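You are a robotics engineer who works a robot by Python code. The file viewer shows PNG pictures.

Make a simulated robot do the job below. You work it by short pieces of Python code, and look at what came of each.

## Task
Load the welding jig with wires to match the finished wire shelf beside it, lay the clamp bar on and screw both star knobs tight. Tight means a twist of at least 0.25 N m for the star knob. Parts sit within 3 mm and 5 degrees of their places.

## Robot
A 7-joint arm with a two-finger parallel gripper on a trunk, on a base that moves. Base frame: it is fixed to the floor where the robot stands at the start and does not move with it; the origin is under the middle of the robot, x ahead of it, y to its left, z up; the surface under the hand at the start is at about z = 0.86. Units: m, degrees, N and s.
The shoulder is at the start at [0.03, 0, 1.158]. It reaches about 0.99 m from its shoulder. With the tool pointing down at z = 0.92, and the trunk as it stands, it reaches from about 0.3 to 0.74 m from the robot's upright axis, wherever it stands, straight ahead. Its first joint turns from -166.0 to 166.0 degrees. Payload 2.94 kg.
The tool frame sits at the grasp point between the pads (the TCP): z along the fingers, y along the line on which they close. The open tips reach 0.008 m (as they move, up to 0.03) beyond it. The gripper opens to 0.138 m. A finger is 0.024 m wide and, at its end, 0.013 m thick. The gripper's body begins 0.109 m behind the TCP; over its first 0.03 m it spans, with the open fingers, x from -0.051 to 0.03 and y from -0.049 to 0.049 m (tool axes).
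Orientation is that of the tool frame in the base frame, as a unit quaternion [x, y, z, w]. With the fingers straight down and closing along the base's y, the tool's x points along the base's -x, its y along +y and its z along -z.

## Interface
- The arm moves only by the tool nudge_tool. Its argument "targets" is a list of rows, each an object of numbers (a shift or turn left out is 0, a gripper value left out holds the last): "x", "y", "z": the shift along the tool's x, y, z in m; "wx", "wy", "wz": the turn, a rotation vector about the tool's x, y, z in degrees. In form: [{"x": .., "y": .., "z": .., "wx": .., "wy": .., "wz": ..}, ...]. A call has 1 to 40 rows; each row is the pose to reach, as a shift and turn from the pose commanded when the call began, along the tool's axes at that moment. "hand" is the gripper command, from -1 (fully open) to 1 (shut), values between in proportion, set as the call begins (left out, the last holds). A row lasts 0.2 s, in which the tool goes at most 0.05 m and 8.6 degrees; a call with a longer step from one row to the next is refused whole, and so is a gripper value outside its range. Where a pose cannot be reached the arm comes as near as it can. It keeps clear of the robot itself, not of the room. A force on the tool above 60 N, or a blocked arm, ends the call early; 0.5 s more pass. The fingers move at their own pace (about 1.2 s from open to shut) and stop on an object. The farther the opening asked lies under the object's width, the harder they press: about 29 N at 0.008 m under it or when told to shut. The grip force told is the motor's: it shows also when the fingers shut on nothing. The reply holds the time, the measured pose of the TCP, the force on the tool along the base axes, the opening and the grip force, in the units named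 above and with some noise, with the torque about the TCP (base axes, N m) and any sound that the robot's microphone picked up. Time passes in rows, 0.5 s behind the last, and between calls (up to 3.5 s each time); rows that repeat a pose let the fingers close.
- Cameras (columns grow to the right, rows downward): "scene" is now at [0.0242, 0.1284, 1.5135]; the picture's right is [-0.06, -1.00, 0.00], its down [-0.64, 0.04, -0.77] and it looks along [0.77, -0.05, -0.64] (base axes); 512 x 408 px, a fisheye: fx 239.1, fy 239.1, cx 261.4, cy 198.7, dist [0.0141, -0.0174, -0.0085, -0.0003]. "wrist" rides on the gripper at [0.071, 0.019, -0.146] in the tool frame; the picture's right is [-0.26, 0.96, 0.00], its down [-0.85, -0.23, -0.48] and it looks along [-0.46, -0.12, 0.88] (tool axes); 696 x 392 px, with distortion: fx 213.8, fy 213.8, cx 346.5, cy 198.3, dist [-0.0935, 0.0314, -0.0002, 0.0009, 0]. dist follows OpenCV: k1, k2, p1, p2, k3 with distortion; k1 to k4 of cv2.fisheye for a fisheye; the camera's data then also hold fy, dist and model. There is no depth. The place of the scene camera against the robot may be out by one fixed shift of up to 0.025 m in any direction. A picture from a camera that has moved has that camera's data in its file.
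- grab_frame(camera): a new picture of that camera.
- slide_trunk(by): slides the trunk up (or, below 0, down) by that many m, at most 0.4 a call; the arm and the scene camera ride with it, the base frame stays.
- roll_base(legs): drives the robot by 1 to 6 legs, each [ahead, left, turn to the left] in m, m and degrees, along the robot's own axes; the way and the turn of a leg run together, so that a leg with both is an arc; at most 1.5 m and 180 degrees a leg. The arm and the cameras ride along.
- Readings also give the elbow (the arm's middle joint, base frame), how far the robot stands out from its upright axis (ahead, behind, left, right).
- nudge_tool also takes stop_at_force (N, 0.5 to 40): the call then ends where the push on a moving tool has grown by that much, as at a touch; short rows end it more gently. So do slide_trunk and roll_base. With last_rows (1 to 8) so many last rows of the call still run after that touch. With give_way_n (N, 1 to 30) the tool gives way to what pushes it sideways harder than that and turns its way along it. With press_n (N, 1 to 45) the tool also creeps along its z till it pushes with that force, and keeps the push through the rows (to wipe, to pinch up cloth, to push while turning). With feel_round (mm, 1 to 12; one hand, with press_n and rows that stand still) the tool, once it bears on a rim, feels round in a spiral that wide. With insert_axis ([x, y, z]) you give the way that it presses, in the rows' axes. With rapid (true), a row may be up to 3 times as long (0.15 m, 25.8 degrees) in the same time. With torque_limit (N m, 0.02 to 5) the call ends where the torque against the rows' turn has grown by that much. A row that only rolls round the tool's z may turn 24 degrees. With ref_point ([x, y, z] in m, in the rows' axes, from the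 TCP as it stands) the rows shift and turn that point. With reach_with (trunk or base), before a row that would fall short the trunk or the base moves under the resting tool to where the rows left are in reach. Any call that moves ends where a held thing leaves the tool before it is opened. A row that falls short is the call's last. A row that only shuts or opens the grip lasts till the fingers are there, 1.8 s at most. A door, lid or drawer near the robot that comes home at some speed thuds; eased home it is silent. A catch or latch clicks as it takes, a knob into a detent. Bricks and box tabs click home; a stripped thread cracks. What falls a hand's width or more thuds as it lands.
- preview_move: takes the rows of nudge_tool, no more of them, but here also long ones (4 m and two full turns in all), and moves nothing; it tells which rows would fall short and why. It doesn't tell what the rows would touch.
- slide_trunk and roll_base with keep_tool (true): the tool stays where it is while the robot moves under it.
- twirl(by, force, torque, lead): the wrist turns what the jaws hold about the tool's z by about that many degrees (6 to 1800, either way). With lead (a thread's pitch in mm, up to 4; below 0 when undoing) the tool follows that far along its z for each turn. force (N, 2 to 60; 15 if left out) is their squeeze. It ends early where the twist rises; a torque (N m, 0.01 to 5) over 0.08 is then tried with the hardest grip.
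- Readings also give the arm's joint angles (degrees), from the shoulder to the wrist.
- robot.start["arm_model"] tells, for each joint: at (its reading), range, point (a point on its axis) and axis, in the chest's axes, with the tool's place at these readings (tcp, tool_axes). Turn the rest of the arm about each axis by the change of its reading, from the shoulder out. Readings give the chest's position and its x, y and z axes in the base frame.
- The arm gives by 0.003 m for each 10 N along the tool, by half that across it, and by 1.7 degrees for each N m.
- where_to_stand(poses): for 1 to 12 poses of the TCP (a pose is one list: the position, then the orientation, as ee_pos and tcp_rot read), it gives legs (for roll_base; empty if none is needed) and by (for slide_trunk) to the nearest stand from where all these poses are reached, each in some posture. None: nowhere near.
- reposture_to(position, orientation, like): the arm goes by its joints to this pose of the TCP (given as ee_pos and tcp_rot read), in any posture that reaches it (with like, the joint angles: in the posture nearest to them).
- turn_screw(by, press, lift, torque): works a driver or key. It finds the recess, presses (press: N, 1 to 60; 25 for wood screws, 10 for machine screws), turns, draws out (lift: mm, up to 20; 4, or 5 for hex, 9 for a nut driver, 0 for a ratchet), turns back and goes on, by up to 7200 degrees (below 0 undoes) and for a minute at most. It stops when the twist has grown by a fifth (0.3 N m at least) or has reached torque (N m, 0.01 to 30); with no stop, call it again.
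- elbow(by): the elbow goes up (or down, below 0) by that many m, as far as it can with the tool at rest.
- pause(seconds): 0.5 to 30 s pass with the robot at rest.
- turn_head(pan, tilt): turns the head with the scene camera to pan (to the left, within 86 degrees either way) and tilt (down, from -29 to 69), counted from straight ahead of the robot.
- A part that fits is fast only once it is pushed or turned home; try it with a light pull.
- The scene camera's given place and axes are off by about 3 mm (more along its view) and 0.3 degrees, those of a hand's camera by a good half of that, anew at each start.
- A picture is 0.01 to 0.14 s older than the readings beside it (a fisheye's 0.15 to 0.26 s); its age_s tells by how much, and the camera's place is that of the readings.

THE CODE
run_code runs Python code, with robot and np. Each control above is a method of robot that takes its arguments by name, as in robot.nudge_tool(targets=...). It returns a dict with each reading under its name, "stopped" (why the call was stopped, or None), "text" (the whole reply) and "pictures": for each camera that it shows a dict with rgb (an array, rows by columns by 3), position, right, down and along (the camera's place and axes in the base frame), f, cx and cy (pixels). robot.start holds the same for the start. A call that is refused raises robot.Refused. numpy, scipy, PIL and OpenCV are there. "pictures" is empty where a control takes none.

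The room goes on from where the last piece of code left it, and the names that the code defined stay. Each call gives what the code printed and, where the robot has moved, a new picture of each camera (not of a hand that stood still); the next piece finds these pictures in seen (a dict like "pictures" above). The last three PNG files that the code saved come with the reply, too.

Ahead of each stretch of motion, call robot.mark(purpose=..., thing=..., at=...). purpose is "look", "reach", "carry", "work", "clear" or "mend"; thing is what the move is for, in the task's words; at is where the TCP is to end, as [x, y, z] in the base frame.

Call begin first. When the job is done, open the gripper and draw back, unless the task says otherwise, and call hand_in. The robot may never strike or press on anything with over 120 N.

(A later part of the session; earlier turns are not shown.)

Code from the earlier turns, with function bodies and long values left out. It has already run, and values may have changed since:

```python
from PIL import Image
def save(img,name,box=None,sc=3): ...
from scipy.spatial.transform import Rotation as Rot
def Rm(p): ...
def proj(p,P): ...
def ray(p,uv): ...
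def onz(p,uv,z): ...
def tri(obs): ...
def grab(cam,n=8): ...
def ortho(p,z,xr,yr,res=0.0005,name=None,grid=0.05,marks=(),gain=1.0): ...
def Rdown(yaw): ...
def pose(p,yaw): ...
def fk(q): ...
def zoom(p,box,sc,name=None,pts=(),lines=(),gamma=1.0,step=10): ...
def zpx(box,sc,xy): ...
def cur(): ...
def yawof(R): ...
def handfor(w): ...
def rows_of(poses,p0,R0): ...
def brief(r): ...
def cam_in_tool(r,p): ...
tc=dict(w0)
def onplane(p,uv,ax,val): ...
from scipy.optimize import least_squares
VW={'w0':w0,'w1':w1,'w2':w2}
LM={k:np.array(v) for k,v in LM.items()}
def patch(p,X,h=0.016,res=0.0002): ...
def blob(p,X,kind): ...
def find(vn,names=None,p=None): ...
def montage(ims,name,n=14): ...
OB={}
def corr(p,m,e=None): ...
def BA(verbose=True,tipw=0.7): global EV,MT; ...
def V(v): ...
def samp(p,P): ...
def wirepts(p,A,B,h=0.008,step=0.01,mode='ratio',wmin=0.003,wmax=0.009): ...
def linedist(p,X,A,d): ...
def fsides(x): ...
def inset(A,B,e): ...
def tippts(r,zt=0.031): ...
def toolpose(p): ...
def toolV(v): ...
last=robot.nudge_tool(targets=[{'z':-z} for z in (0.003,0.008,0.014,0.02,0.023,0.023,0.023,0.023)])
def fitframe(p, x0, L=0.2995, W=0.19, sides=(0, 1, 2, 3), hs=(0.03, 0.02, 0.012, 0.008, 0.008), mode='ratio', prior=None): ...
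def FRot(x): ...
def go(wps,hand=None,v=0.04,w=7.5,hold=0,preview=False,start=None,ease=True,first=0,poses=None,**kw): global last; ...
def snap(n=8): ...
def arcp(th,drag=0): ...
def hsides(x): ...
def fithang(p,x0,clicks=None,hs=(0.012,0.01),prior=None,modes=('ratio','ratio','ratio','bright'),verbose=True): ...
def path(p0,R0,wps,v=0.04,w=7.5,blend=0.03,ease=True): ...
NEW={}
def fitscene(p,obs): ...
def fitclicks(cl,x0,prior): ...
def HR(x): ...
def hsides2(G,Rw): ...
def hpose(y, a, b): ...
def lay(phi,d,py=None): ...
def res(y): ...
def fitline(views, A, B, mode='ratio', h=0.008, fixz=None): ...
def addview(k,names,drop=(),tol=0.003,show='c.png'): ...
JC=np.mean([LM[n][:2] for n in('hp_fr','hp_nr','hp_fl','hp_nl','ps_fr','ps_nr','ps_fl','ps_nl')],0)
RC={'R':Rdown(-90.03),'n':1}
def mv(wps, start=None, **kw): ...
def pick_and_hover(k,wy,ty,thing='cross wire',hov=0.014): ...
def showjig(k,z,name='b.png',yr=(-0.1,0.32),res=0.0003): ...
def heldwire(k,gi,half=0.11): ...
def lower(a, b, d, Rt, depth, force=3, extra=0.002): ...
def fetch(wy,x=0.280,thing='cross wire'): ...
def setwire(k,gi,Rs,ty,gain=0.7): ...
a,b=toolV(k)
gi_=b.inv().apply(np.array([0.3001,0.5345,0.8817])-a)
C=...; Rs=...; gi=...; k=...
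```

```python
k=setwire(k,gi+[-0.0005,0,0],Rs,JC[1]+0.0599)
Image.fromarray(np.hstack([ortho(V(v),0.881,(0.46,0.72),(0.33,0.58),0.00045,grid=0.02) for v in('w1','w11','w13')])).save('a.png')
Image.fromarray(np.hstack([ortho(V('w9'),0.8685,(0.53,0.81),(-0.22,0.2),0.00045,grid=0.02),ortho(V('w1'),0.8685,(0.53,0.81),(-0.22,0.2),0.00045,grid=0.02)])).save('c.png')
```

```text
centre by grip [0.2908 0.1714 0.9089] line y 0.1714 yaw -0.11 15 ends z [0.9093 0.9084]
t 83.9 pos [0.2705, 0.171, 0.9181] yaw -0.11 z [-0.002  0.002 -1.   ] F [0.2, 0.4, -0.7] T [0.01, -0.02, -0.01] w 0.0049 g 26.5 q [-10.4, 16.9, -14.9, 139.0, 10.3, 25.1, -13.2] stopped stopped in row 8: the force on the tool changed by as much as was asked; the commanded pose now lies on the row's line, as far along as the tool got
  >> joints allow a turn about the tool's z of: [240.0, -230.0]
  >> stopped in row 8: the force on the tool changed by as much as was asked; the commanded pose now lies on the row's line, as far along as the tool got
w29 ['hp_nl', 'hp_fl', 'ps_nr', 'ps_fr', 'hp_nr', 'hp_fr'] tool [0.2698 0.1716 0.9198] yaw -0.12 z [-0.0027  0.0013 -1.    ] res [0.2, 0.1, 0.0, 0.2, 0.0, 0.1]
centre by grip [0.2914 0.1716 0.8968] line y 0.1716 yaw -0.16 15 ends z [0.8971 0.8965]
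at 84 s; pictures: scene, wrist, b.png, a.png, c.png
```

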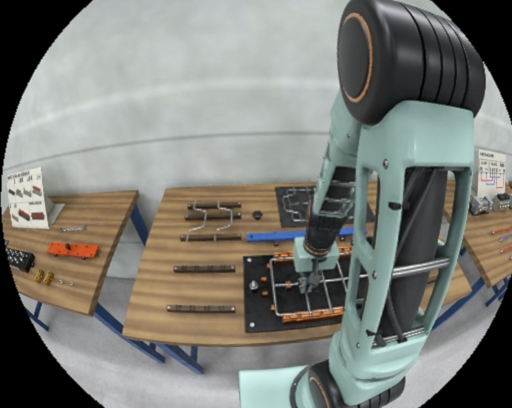

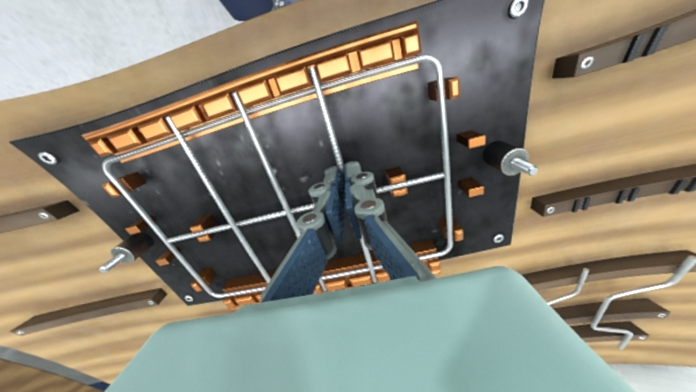

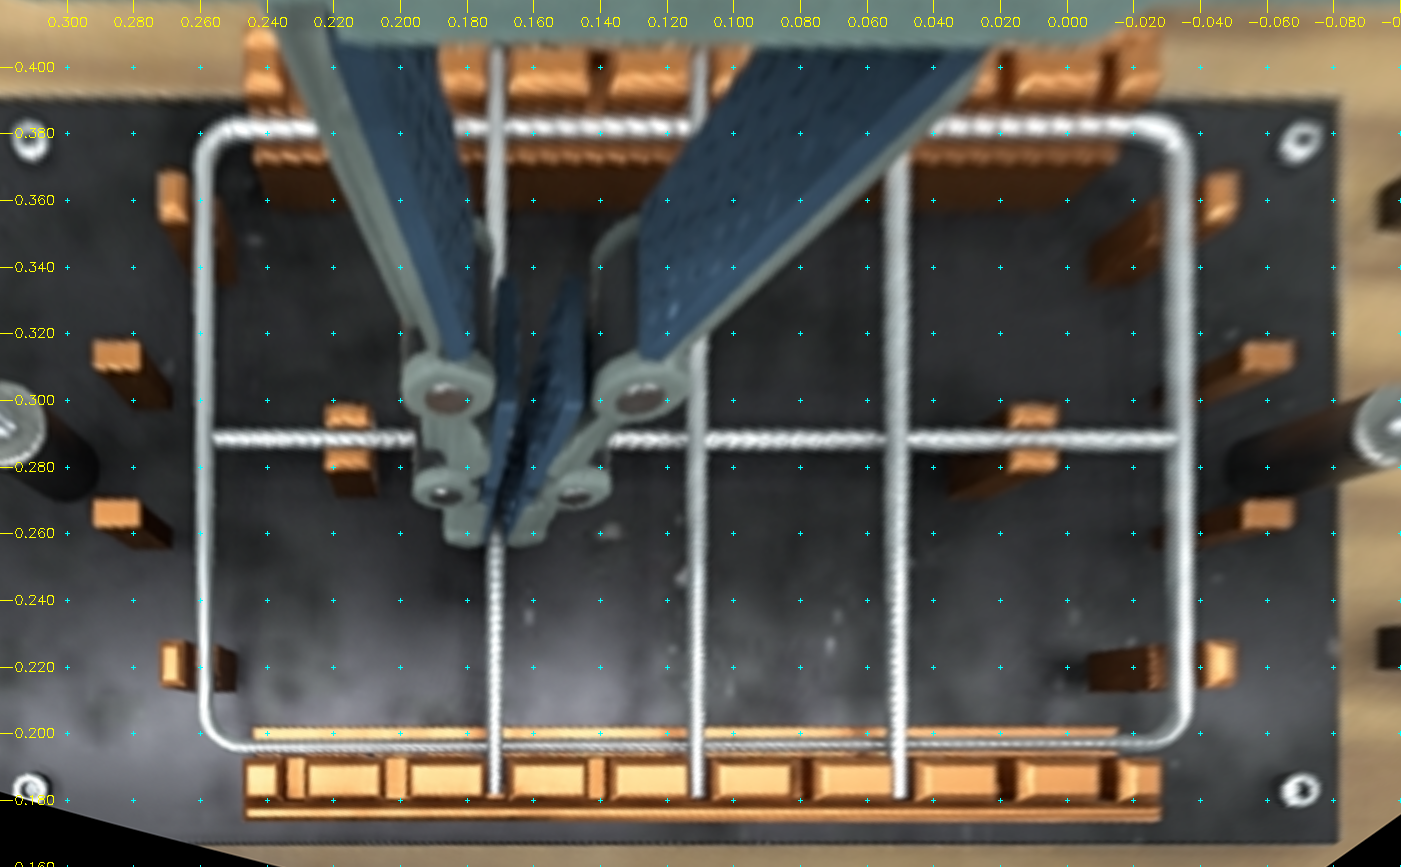

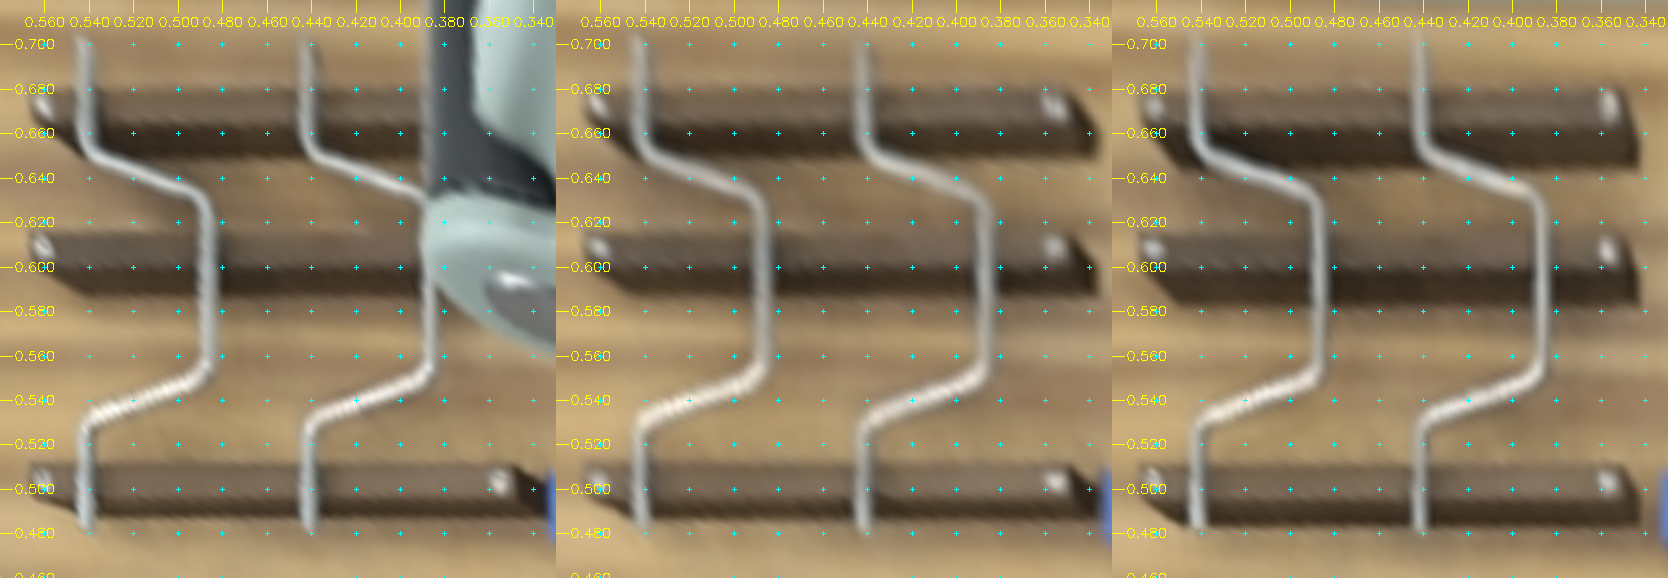

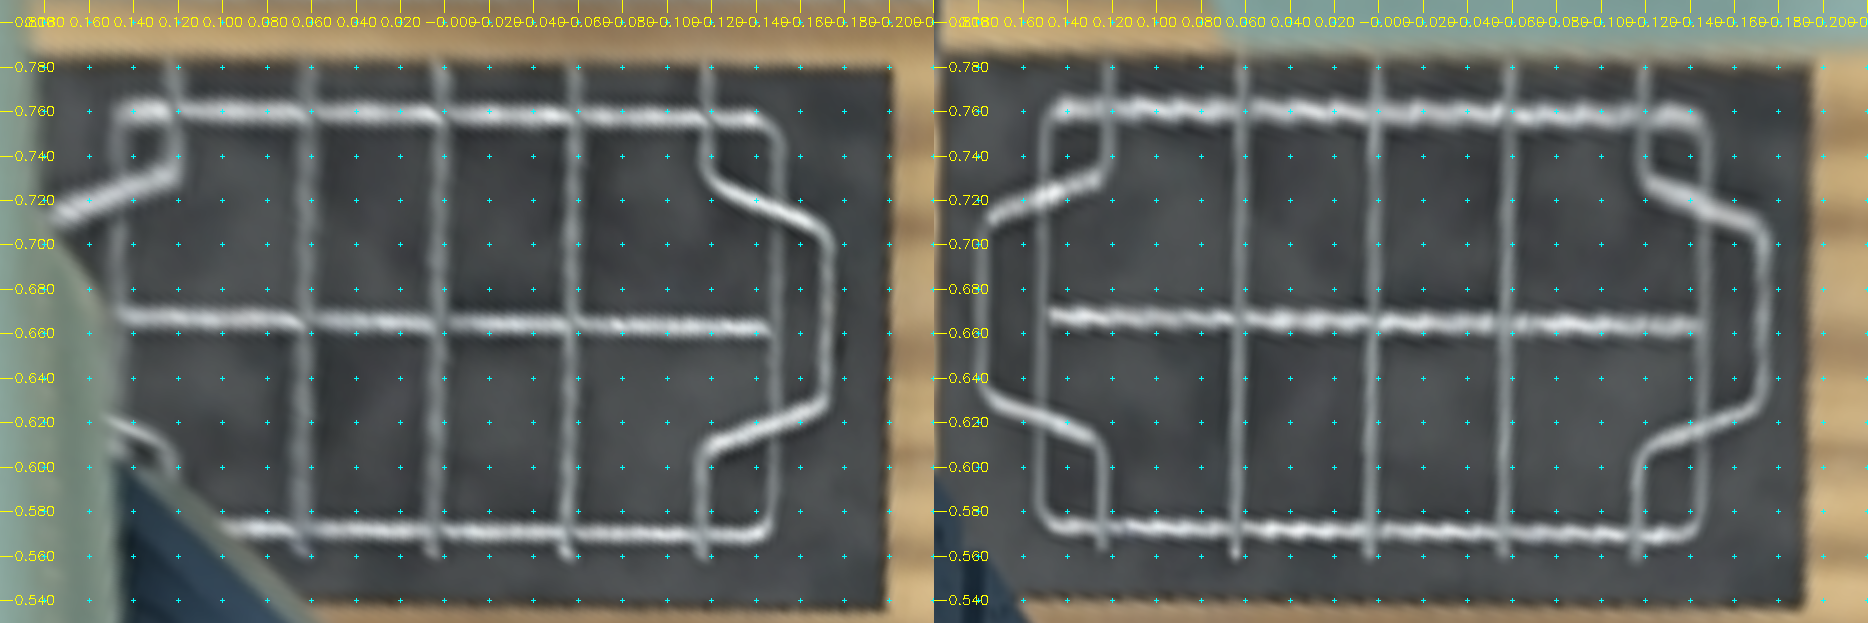

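```python
a=(cur()[0]+toolV(k)[0])/2
robot.mark(purpose="reach",thing="handle wire",at=[0.585,0.3865,0.9055])
wp=[(a+[0,0,0.045],Rdown(0)),(np.array([a[0]+0.03,a[1]+0.025,0.99]),Rdown(0)),((0.56,0.37,0.985),Rdown(0)),((0.585,0.3865,0.945),Rdown(0))]
mv(wp,start=a,hand=handfor(0.021),first=1,v=0.038,hold=1)
k=snap()
LM['hs_2']=np.array([0.6085,0.359,0.878]);LM['hs_3']=np.array([0.673,0.359,0.878]);LM['hs_2l']=np.array([0.6085,0.564,0.878]);LM['hs_3l']=np.array([0.673,0.564,0.878])
OB['w0'].pop('hs_2',None)
new,ims=find(k,['hs_1','hs_2','hs_3','hs_1l','hs_2l','hs_3l'],V(k)); montage(ims,'c.png',6); print(k,toolV(k)[0])
ortho(V(k),0.881,(0.45,0.72),(0.22,0.58),0.00025,'b.png',grid=0.02)
t2=corr(tc,MT)
zoom(VW['w29'],(290,150,400,240),12,'a.png')
```

```text
t 88.1 pos [0.585, 0.3881, 0.9453] yaw -0.11 z [ 0.004  0.002 -1.   ] F [0.4, -0.5, -0.4] T [0.01, 0.01, -0.01] w 0.0206 g 0.0 q [-21.9, 57.2, -9.2, 56.9, 8.5, 66.4, 13.5] stopped None
  >> joints allow a turn about the tool's z of: [170.0, -210.0]
w30 [0.58390802 0.38634155 0.94662497]
at 88 s; pictures: scene, wrist, c.png, b.png, a.png
```

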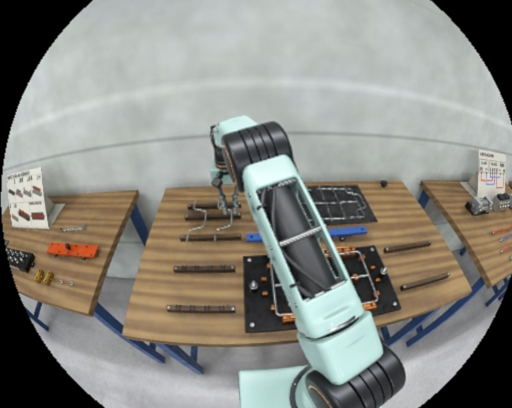

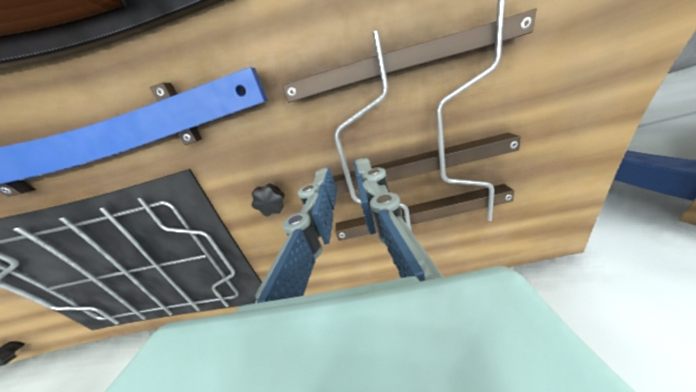

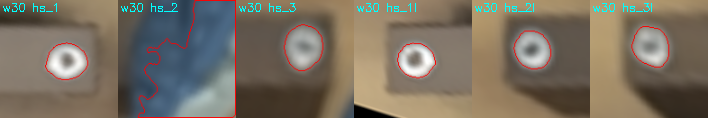

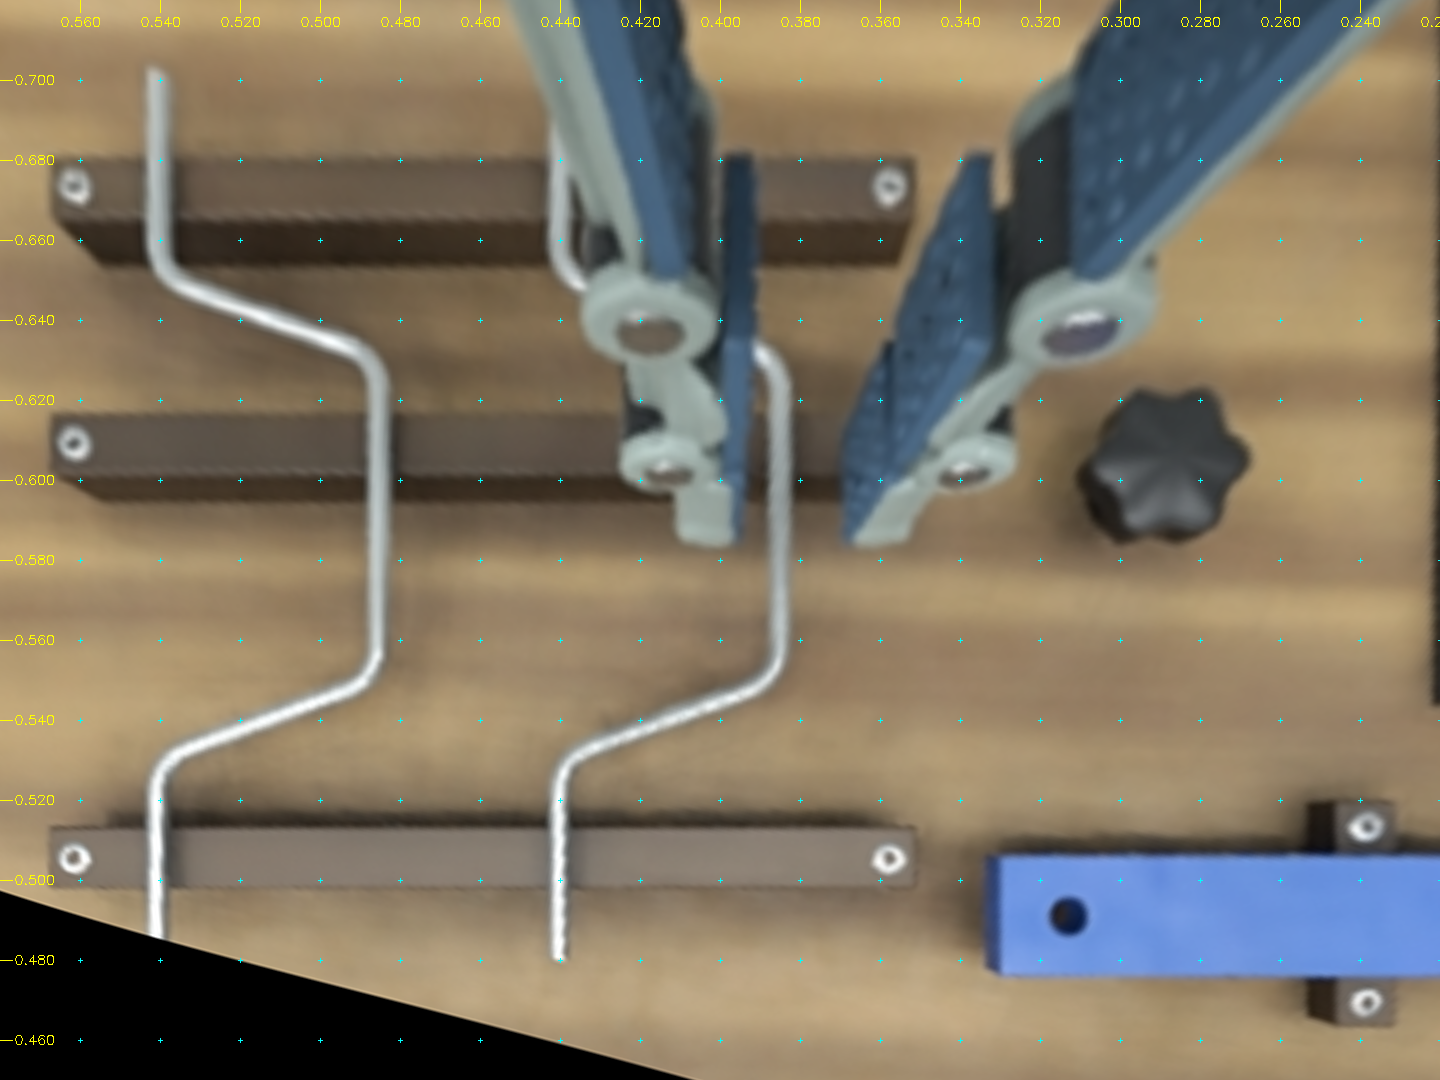

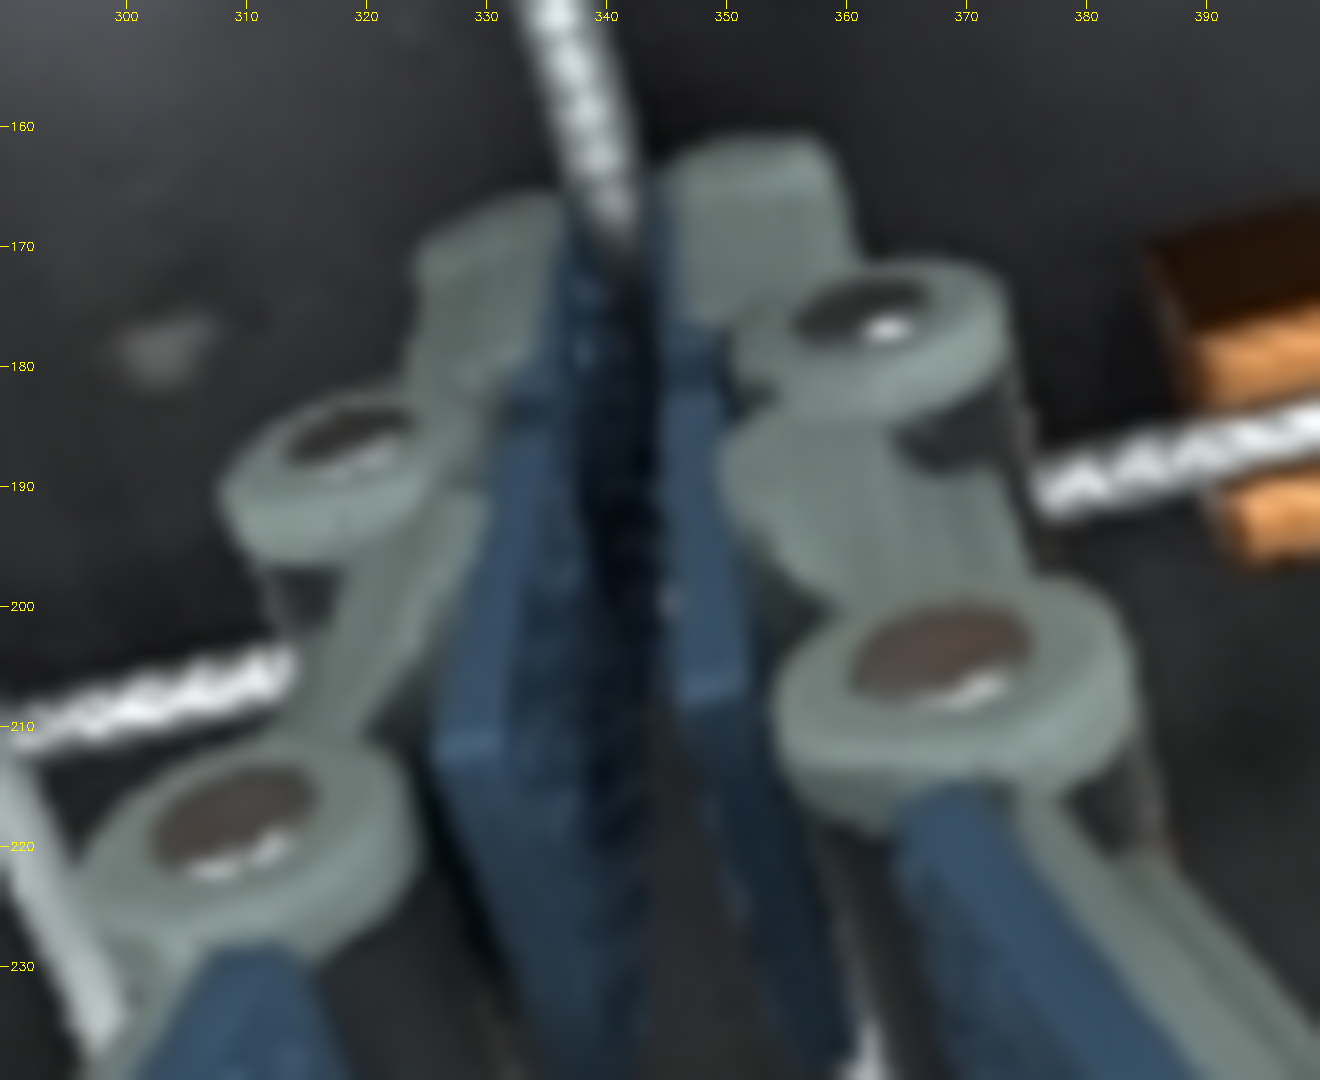

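```python
def sym(uL,uR):
    vL=ray(t2,uL)[0];vR=ray(t2,uR)[0];c=t2['position']; vL=vL/vL[2];vR=vR/vR[2]
    t=-2*c[1]/(vL[1]+vR[1]); return np.round(c+vL*t,4),np.round(c+vR*t,4)
bx=(290,150)
for nm,L_,R_ in (('knuckle',(350,435),(862,310)),('knuckle out',(220,485),(1007,305)),('big',(232,820),(940,650)),('tip out',(415,255),(835,160))):
    print(nm,sym(zpx(bx,12,L_),zpx(bx,12,R_)), np.round(onplane(t2,zpx(bx,12,R_),0,0.015 if nm!='tip out' else 0.012),4))
OB[k]={n:u for n,u in new.items() if n!='hs_2'}
for v,ns in (('w13',['hs_3','hs_2l','hs_3l']),('w28',['hs_3','hs_2l','hs_3l'])):
    nw,im_=find(v,ns,V(v)); ims+=im_; NEW[v+'b']=nw
montage(ims,'c.png',6)
BA(False); a,b=toolV(k); print(a,yawof(b))
p=V(k)
HP=np.array([(-0.11,0),(-0.06,0),(-0.04,0.055),(0.04,0.055),(0.06,0),(0.11,0)])
def hpts(x,sg=-1):  # x: centre of the bow (3), yaw, droop, pitch
    R=Rot.from_euler('z',x[3])*Rot.from_euler('y',x[5])*Rot.from_euler('x',x[4])
    return np.array(x[:3])+R.apply(np.c_[HP[:,0],sg*(HP[:,1]-0.055),np.zeros(6)])
def fithandle(views,x0,sg=-1,prior=None,mode='ratio',h=0.007,segs=range(5)):
    x=np.array(x0,float)
    for it in range(2):
        P=hpts(x,sg); D=[(v,i,[q[0] for q in wirepts(V(v),*inset(P[i],P[i+1],0.009),h=h,step=0.005,mode=mode)]) for v in views for i in segs]; D=[d for d in D if d[2]]
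        def res(x):
            P=hpts(x,sg); return np.concatenate([linedist(V(v),np.array(q),P[i],P[i+1]-P[i])*1e3 for v,i,q in D]+[prior(x) if prior else []])
        s=least_squares(res,x,loss='soft_l1',f_scale=0.3,x_scale=0.001);x=s.x
    print(np.round(x[:3],4),np.round(np.degrees(x[3:]),2),[(v,i,len(q),round(float(np.median(linedist(V(v),np.array(q),hpts(x,sg)[i],hpts(x,sg)[i+1]-hpts(x,sg)[i]))*1e3),1)) for v,i,q in D]); return x
flat=lambda x:[x[4]*1e4,x[5]*1e4]
H1=fithandle([k,'w13'],[0.5905,0.386,0.881,0,0,0],prior=flat); H2=fithandle([k,'w13'],[0.5905,0.486,0.881,0,0,0],prior=flat)
zoom(p,(300,0,540,260),4,'a.png',lines=[hpts(H1),hpts(H2)])
```

```text
knuckle (array([ 0.0122, -0.0157, -0.0072]), array([ 0.0121,  0.0157, -0.0072])) [ 0.015   0.0159 -0.0143]
knuckle out (array([ 0.0118, -0.0239, -0.0087]), array([ 0.0108,  0.0239, -0.0087])) [ 0.015   0.0236 -0.0184]
big (array([ 0.0123, -0.0166, -0.0483]), array([ 0.0126,  0.0166, -0.0483])) [ 0.015   0.0167 -0.0524]
tip out (array([ 0.0103, -0.0154,  0.027 ]), array([0.0094, 0.0154, 0.027 ])) [0.012  0.0156 0.0195]
[0.58387469 0.38663358 0.94661553] -0.14452027645467452
[0.5903 0.3855 0.8822] [-0.15 -0.   -0.  ] [('w30', 0, 5, 0.2), ('w30', 1, 9, -0.0), ('w30', 2, 12, -0.0), ('w13', 0, 7, 0.0), ('w13', 1, 9, 0.2), ('w13', 2, 13, -0.3), ('w13', 3, 9, 0.3), ('w13', 4, 7, 0.2)]
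[0.5901 0.4852 0.8824] [-0.13 -0.   -0.  ] [('w30', 0, 6, 0.1), ('w30', 1, 9, -0.1), ('w30', 2, 13, -0.0), ('w30', 3, 9, -0.3), ('w30', 4, 7, 0.3), ('w13', 0, 7, 0.1), ('w13', 1, 9, 0.2), ('w13', 2, 13, -0.3), ('w13', 3, 8, 0.4), ('w13', 4, 6, -0.1)]
at 88 s; pictures: c.png, a.png
```

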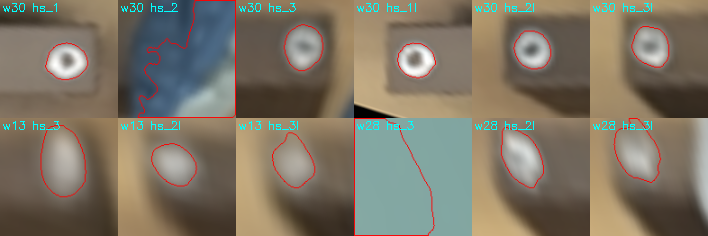

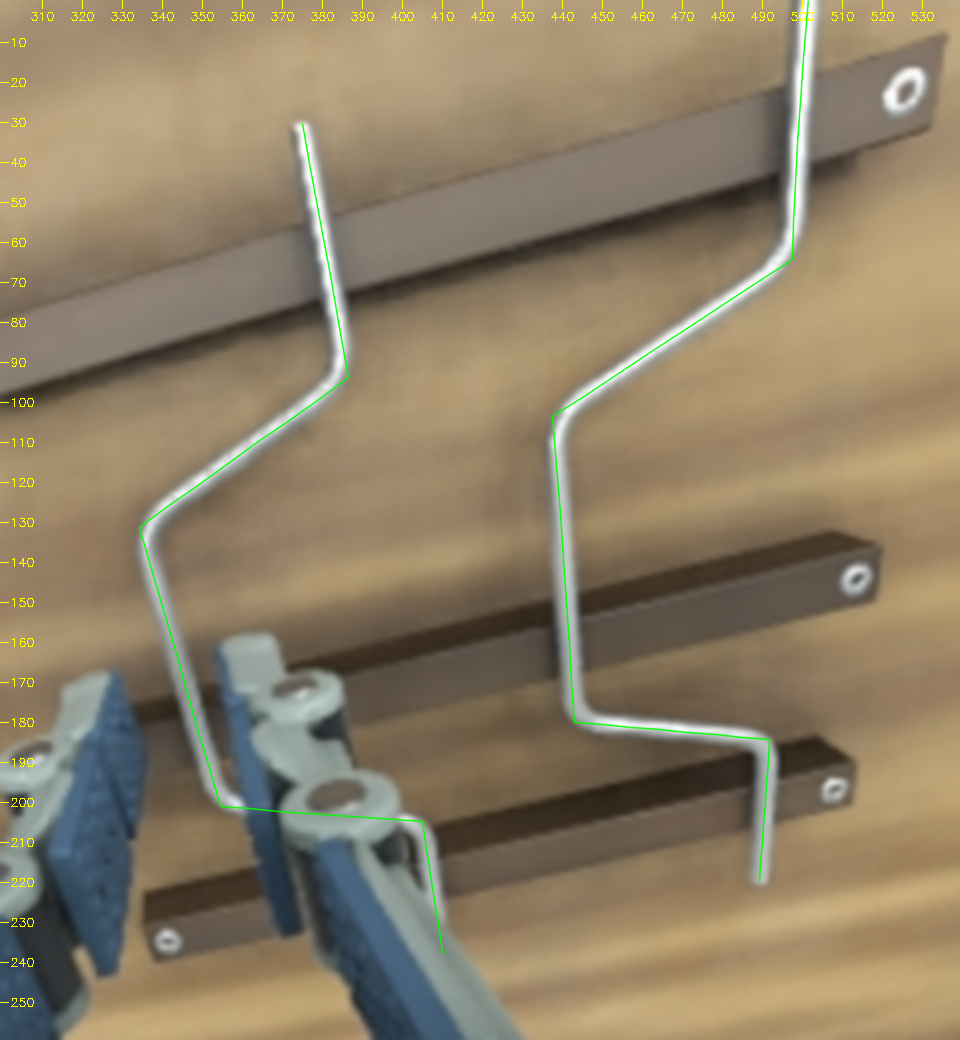

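```python
print(k, last['clock'], last['ee_pos'])
a,b=toolV('w30'); a=(a*2+cur()[0])/3
robot.mark(purpose="reach",thing="handle wire",at=[0.5858,0.3857,0.906])
mv([((0.5858,0.3857,0.925),Rdown(-0.1)),((0.5858,0.3857,0.906),Rdown(-0.1))],start=a,v=0.018,hold=1)
k=snap()
a,b=addview(k,['hs_1','hs_3','hs_1l','hs_2l','hs_3l'],tol=0.003)
H1=fithandle([k,'w30','w13'],H1,prior=flat)
print('bow in tool',b.inv().apply(H1[:3]-a))
zoom(V(k),(260,0,560,280),4,'a.png',lines=[hpts(H1)],pts=tippts(last))
```

```text
w30 88.1 [0.585, 0.3881, 0.9453]
t 89.3 pos [0.5869, 0.3858, 0.9051] yaw -0.11 z [ 0.004  0.002 -1.   ] F [0.5, -0.6, -1.3] T [0.02, 0.0, 0.03] w 0.0206 g 0.0 q [-21.5, 60.5, -8.8, 57.2, 8.6, 62.7, 13.2] stopped None
  >> joints allow a turn about the tool's z of: [180.0, -210.0]
w31 ['hs_1', 'hs_3', 'hs_2l'] tool [0.5867 0.3858 0.9052] yaw -0.16 z [ 2.1e-03  7.0e-04 -1.0e+00] res [0.2, 0.1, 0.0]
[0.5909 0.3862 0.8815] [-0.13 -0.   -0.  ] [('w31', 0, 5, 0.0), ('w31', 1, 9, -0.0), ('w31', 2, 11, -0.2), ('w30', 0, 5, 0.1), ('w30', 1, 9, 0.0), ('w30', 2, 12, 0.0), ('w13', 0, 7, 0.1), ('w13', 1, 9, 0.2), ('w13', 2, 13, -0.2), ('w13', 3, 9, 0.5), ('w13', 4, 7, 0.2)]
bow in tool [-0.00413325  0.00037492  0.02363856]
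at 89 s; pictures: scene, wrist, c.png, a.png
```

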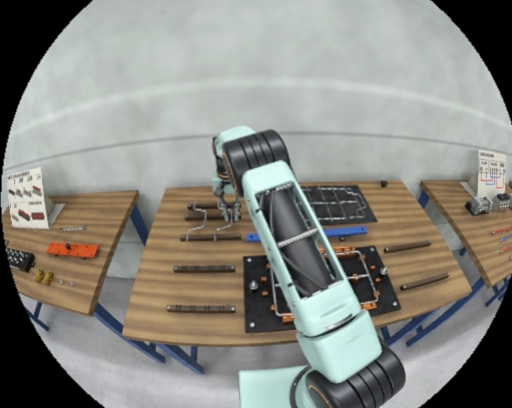

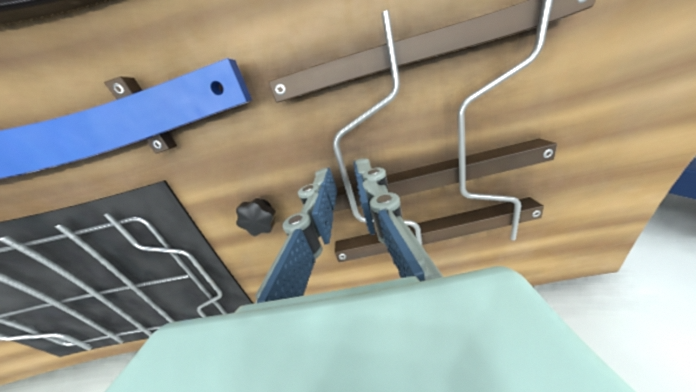

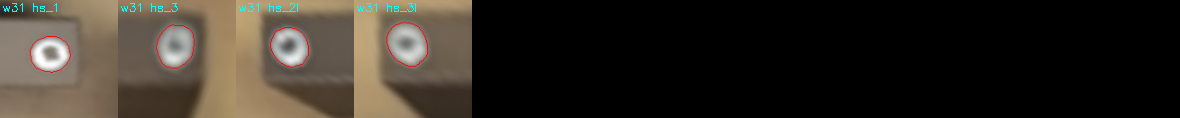

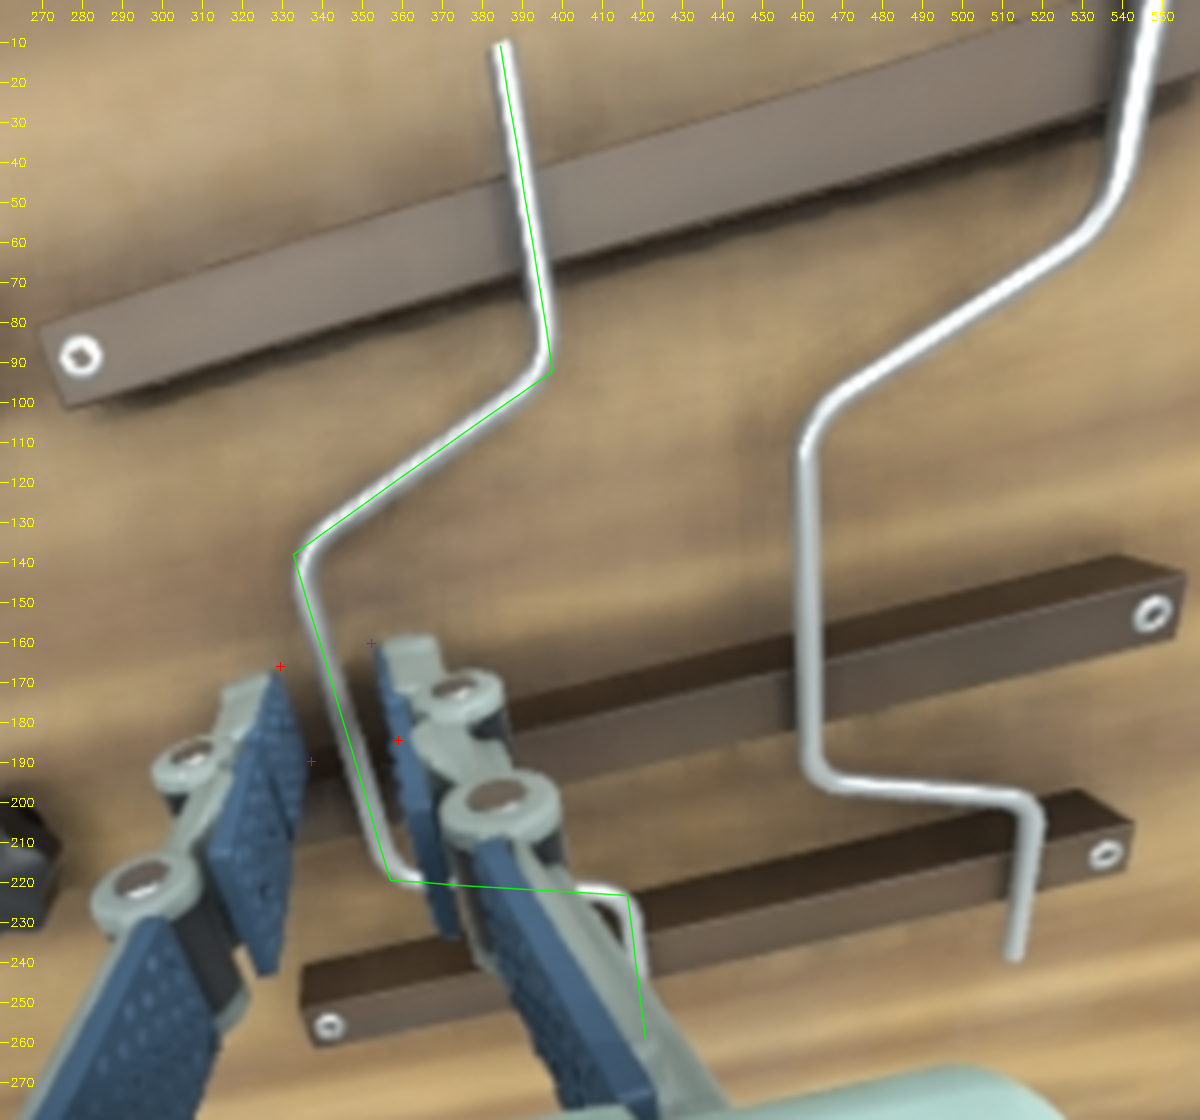

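```python
gi=b.inv().apply(H1[:3]-a); gi[1]=0
Rs=Rdown(0); HB=np.array([JC[0],JC[1]-0.175,0.8957])
pt=HB-Rs.apply(gi)
robot.mark(purpose="carry",thing="handle wire",at=[float(v) for v in pt])
mv([(a+[0,0,0.075],Rs),((0.56,0.35,0.995),Rs),(pt+[0.025,0.035,0.075],Rs),(pt+[0,0,0.06],Rs)],start=a,hand=1,first=2,v=0.035,ease=2.2,hold=1)
k=snap()
a,b=addview(k,['ps_nl','ps_fl','hp_nl','hp_fl','ps_nr','ps_fr','hp_nr','hp_fr','fs_nl','fs_fl'],tol=0.0025)
x0=np.r_[a+b.apply(gi),0,0,0]
zoom(V(k),(200,0,560,280),4,'a.png',lines=[hpts(x0)])
```

```text
t 94.5 pos [0.287, -0.0644, 0.9787] yaw -0.11 z [ 0.004  0.002 -1.   ] F [0.2, -0.5, -1.3] T [0.01, -0.01, 0.0] w 0.0047 g 26.9 q [21.4, 20.6, -19.1, 118.1, 10.0, 42.8, -46.7] stopped None
  >> joints allow a turn about the tool's z of: [260.0, -190.0]
w32 ['ps_fl', 'ps_nr', 'ps_fr', 'hp_nr', 'fs_nl', 'fs_fl'] tool [ 0.2866 -0.0638  0.9793] yaw -0.17 z [ 0.0035  0.0014 -1.    ] res [0.1, 0.3, 0.7, 0.8, 0.2, 0.4]
at 95 s; pictures: scene, wrist, c.png, a.png
```

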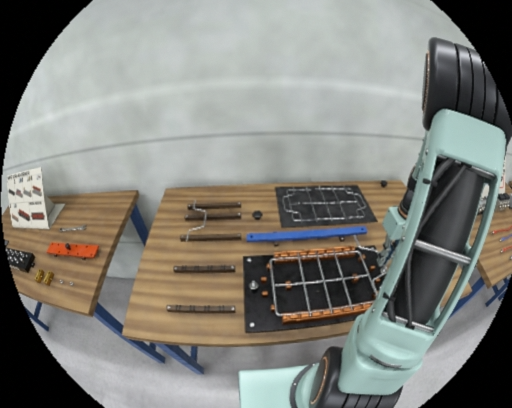

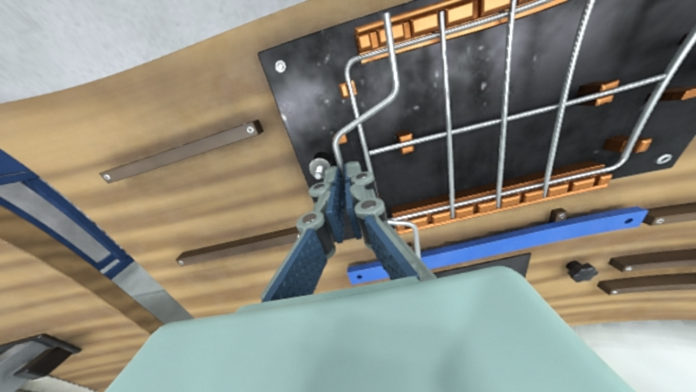

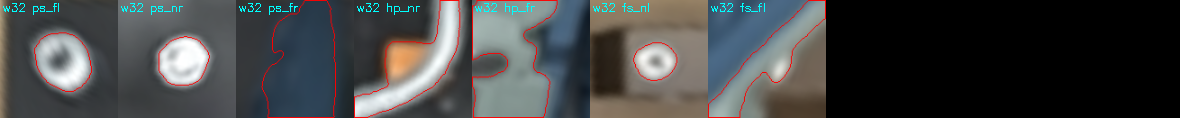

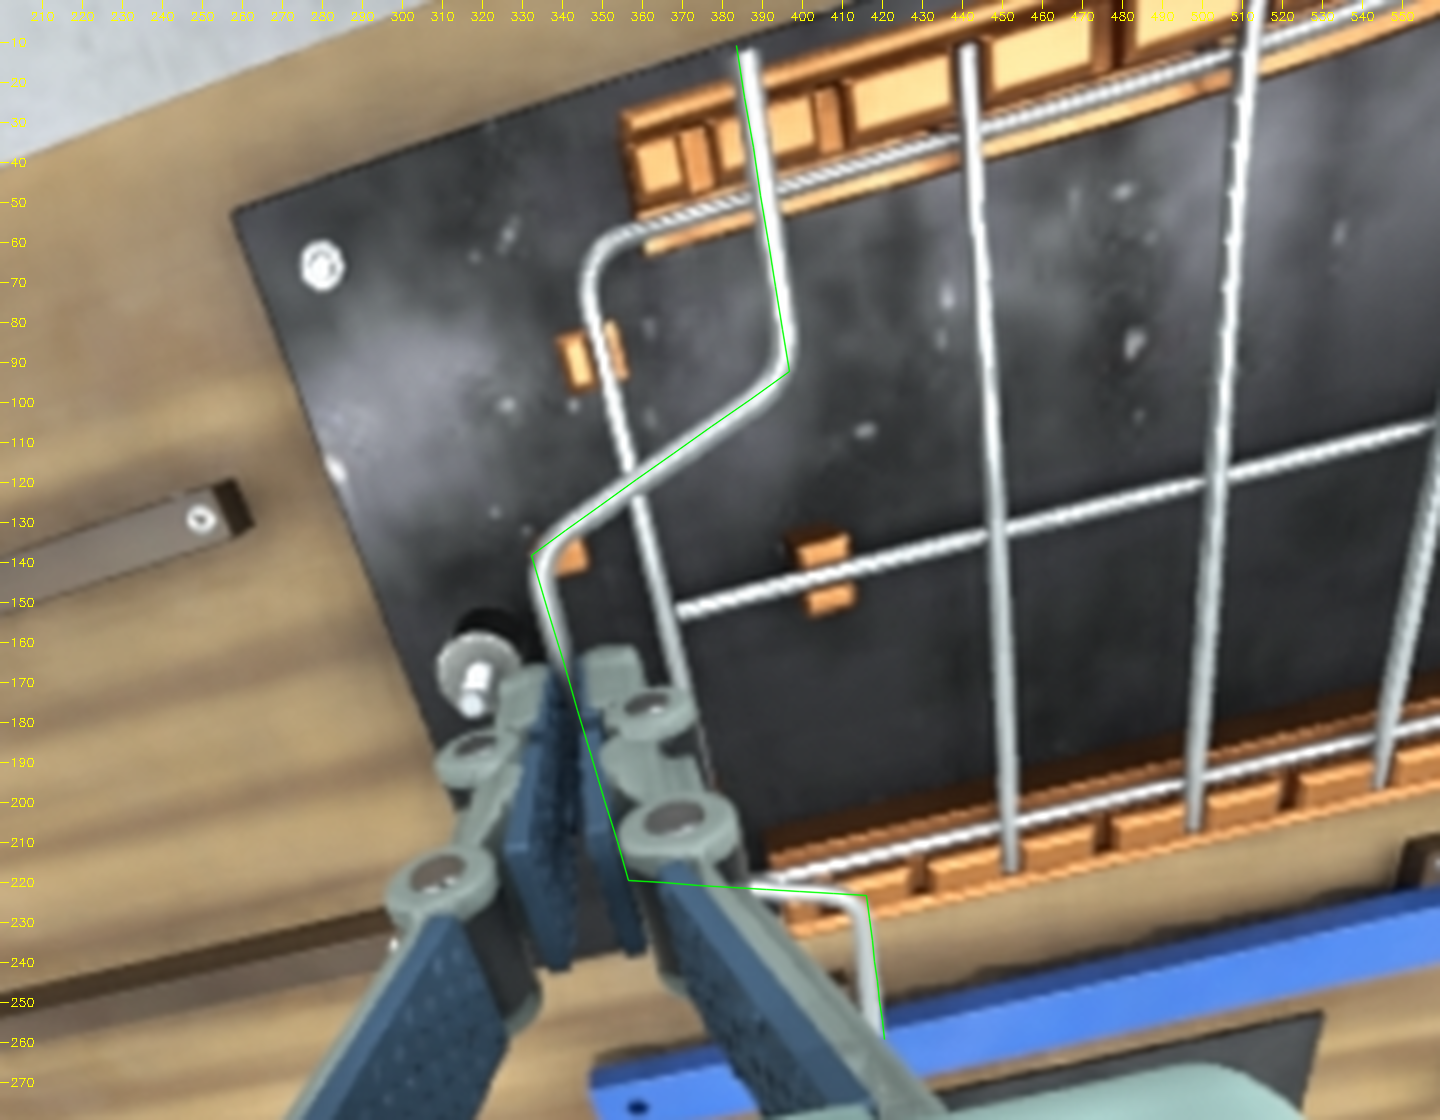

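```python
OB[k]={n:u for n,u in OB[k].items() if n in('ps_fl','ps_nr','fs_nl')}; BA(False); a,b=toolV(k); p=V(k); bx=(200,0)
def clickhandle(k,cl,gi,sg,x0=None):
    a,b=toolV(k); p=V(k); G=a+b.apply(gi)
    def res(x):
        P=hpts(x,sg); o=[linedist(p,p['position']+ray(p,uv),P[i],P[i+1]-P[i])*1e3 for i,uv in cl]
        g=b.inv().apply(x[:3]-a)-gi
        return np.concatenate(o+[[g[0]/0.002,g[1]/0.001,g[2]/0.0007,x[5]/0.01,x[4]/0.1]])
    s=least_squares(res,np.r_[G,0,0,0],loss='soft_l1',f_scale=0.5,x_scale=0.001); x=s.x
    print(np.round(s.fun,1).tolist()); print('bow',np.round(x[:3],4),'yaw,droop,pitch',np.round(np.degrees(x[3:]),2),'in tool',np.round(b.inv().apply(x[:3]-a),4)); print(np.round(hpts(x,sg),4).tolist()); return x
cl=[(0,[zpx(bx,4,q) for q in((750,70),(759,140),(775,250),(784,315))]),(1,[zpx(bx,4,q) for q in((745,408),(690,445),(600,503))]),(2,[zpx(bx,4,q) for q in((549,610),(558,640))]),
    (3,[zpx(bx,4,q) for q in((770,890),(820,895))]),(4,[zpx(bx,4,q) for q in((865,950),(872,1010))])]
Hx=clickhandle(k,cl,gi,-1)
Hx2=fithandle([k],Hx,mode='bright',h=0.006,prior=lambda x:[(x[2]-Hx[2])/0.0005,x[5]/0.01,(x[4]-Hx[4])/0.03],segs=(0,1,4))
zoom(p,(300,0,460,270),5,'a.png',lines=[hpts(Hx)])
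```

```text
[-0.1, 0.1, 0.1, 0.2, -0.2, -0.1, 0.5, -0.1, -0.2, -0.1, 0.2, 0.1, -0.0, 0.1, -0.2, 0.1, -0.1, -0.2]
bow [ 0.2904 -0.064   0.9555] yaw,droop,pitch [-1.08 -0.88 -0.04] in tool [-0.0039 -0.0002  0.0237]
[[0.1814, -0.0069, 0.9545], [0.2314, -0.0079, 0.9546], [0.2504, -0.0632, 0.9554], [0.3304, -0.0647, 0.9555], [0.3514, -0.0101, 0.9547], [0.4014, -0.0111, 0.9547]]
[ 0.2904 -0.0641  0.9555] [-0.99 -0.89  0.  ] [('w32', 0, 7, 0.0), ('w32', 1, 9, -0.0), ('w32', 4, 7, -0.1)]
at 95 s; pictures: a.png
```

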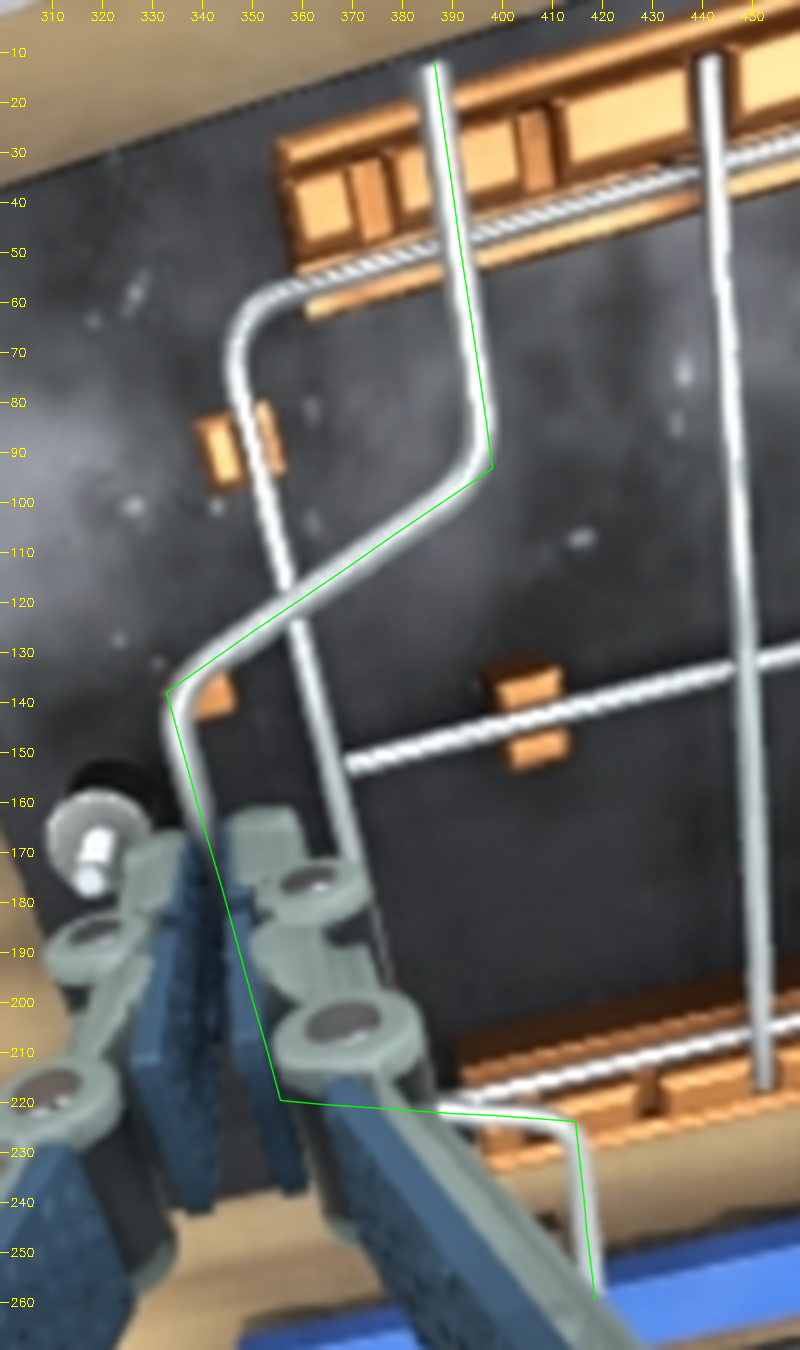

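```python
gi=b.inv().apply(Hx[:3]-a)
Rt=Rot.from_euler('z',1.0,degrees=True)*b
pt=HB+[0,0.0003,0.0135]-Rt.apply(gi)
RC['R']=Rt*b.inv()*RC['R']
go([(pt+[0,0,0.015],Rt),(pt,Rt)],start=(a,b),v=0.016,hold=1)
k=snap()
a,b=addview(k,['ps_fl','ps_nr','fs_nl','hp_fl'],tol=0.0025)
def trackhandle(k,gi,sg,yaw0,droop0):
    a,b=toolV(k); G=a+b.apply(gi)
    pr=lambda x:np.r_[(b.inv().apply(x[:3]-a)-gi)/[0.001,0.0007,0.0005],x[5]/0.01,(x[4]-droop0)/0.02]
    x=fithandle([k],np.r_[G,yaw0,droop0,0],sg=sg,mode='bright',h=0.006,prior=pr,segs=(0,1,3,4)); print(np.round(hpts(x,sg),4).tolist()); return x
Hx=trackhandle(k,gi,-1,0,np.radians(-0.9))
Image.fromarray(np.hstack([ortho(V(k),z,(0.16,0.42),(-0.12,0.08),0.00025,grid=0.02) for z in (Hx[2],0.8957)])).save('b.png')
zoom(V(k),(280,0,460,280),4,'a.png',lines=[hpts(Hx)])
```

```text
t 95.8 pos [0.286, -0.0628, 0.9332] yaw 1.03 z [ 0.  0. -1.] F [-0.2, -0.3, -0.4] T [-0.03, 0.02, 0.03] w 0.0047 g 27.3 q [23.5, 25.9, -16.9, 119.7, 12.5, 36.0, -49.9] stopped None
  >> joints allow a turn about the tool's z of: [270.0, -190.0]
w33 ['ps_nr', 'fs_nl'] tool [ 0.2849 -0.0635  0.9337] yaw 0.98 z [-2.e-04  4.e-04 -1.e+00] res [0.1, 0.0]
[ 0.2888 -0.0638  0.91  ] [ 0.15 -1.25  0.1 ] [('w33', 0, 7, 0.0), ('w33', 1, 9, -0.1), ('w33', 3, 4, -0.1), ('w33', 4, 7, 0.1)]
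[[0.1786, -0.0091, 0.909], [0.2286, -0.0089, 0.9089], [0.2488, -0.0639, 0.9101], [0.3288, -0.0637, 0.9099], [0.3486, -0.0086, 0.9087], [0.3986, -0.0085, 0.9086]]
at 96 s; pictures: scene, wrist, c.png, b.png, a.png
```

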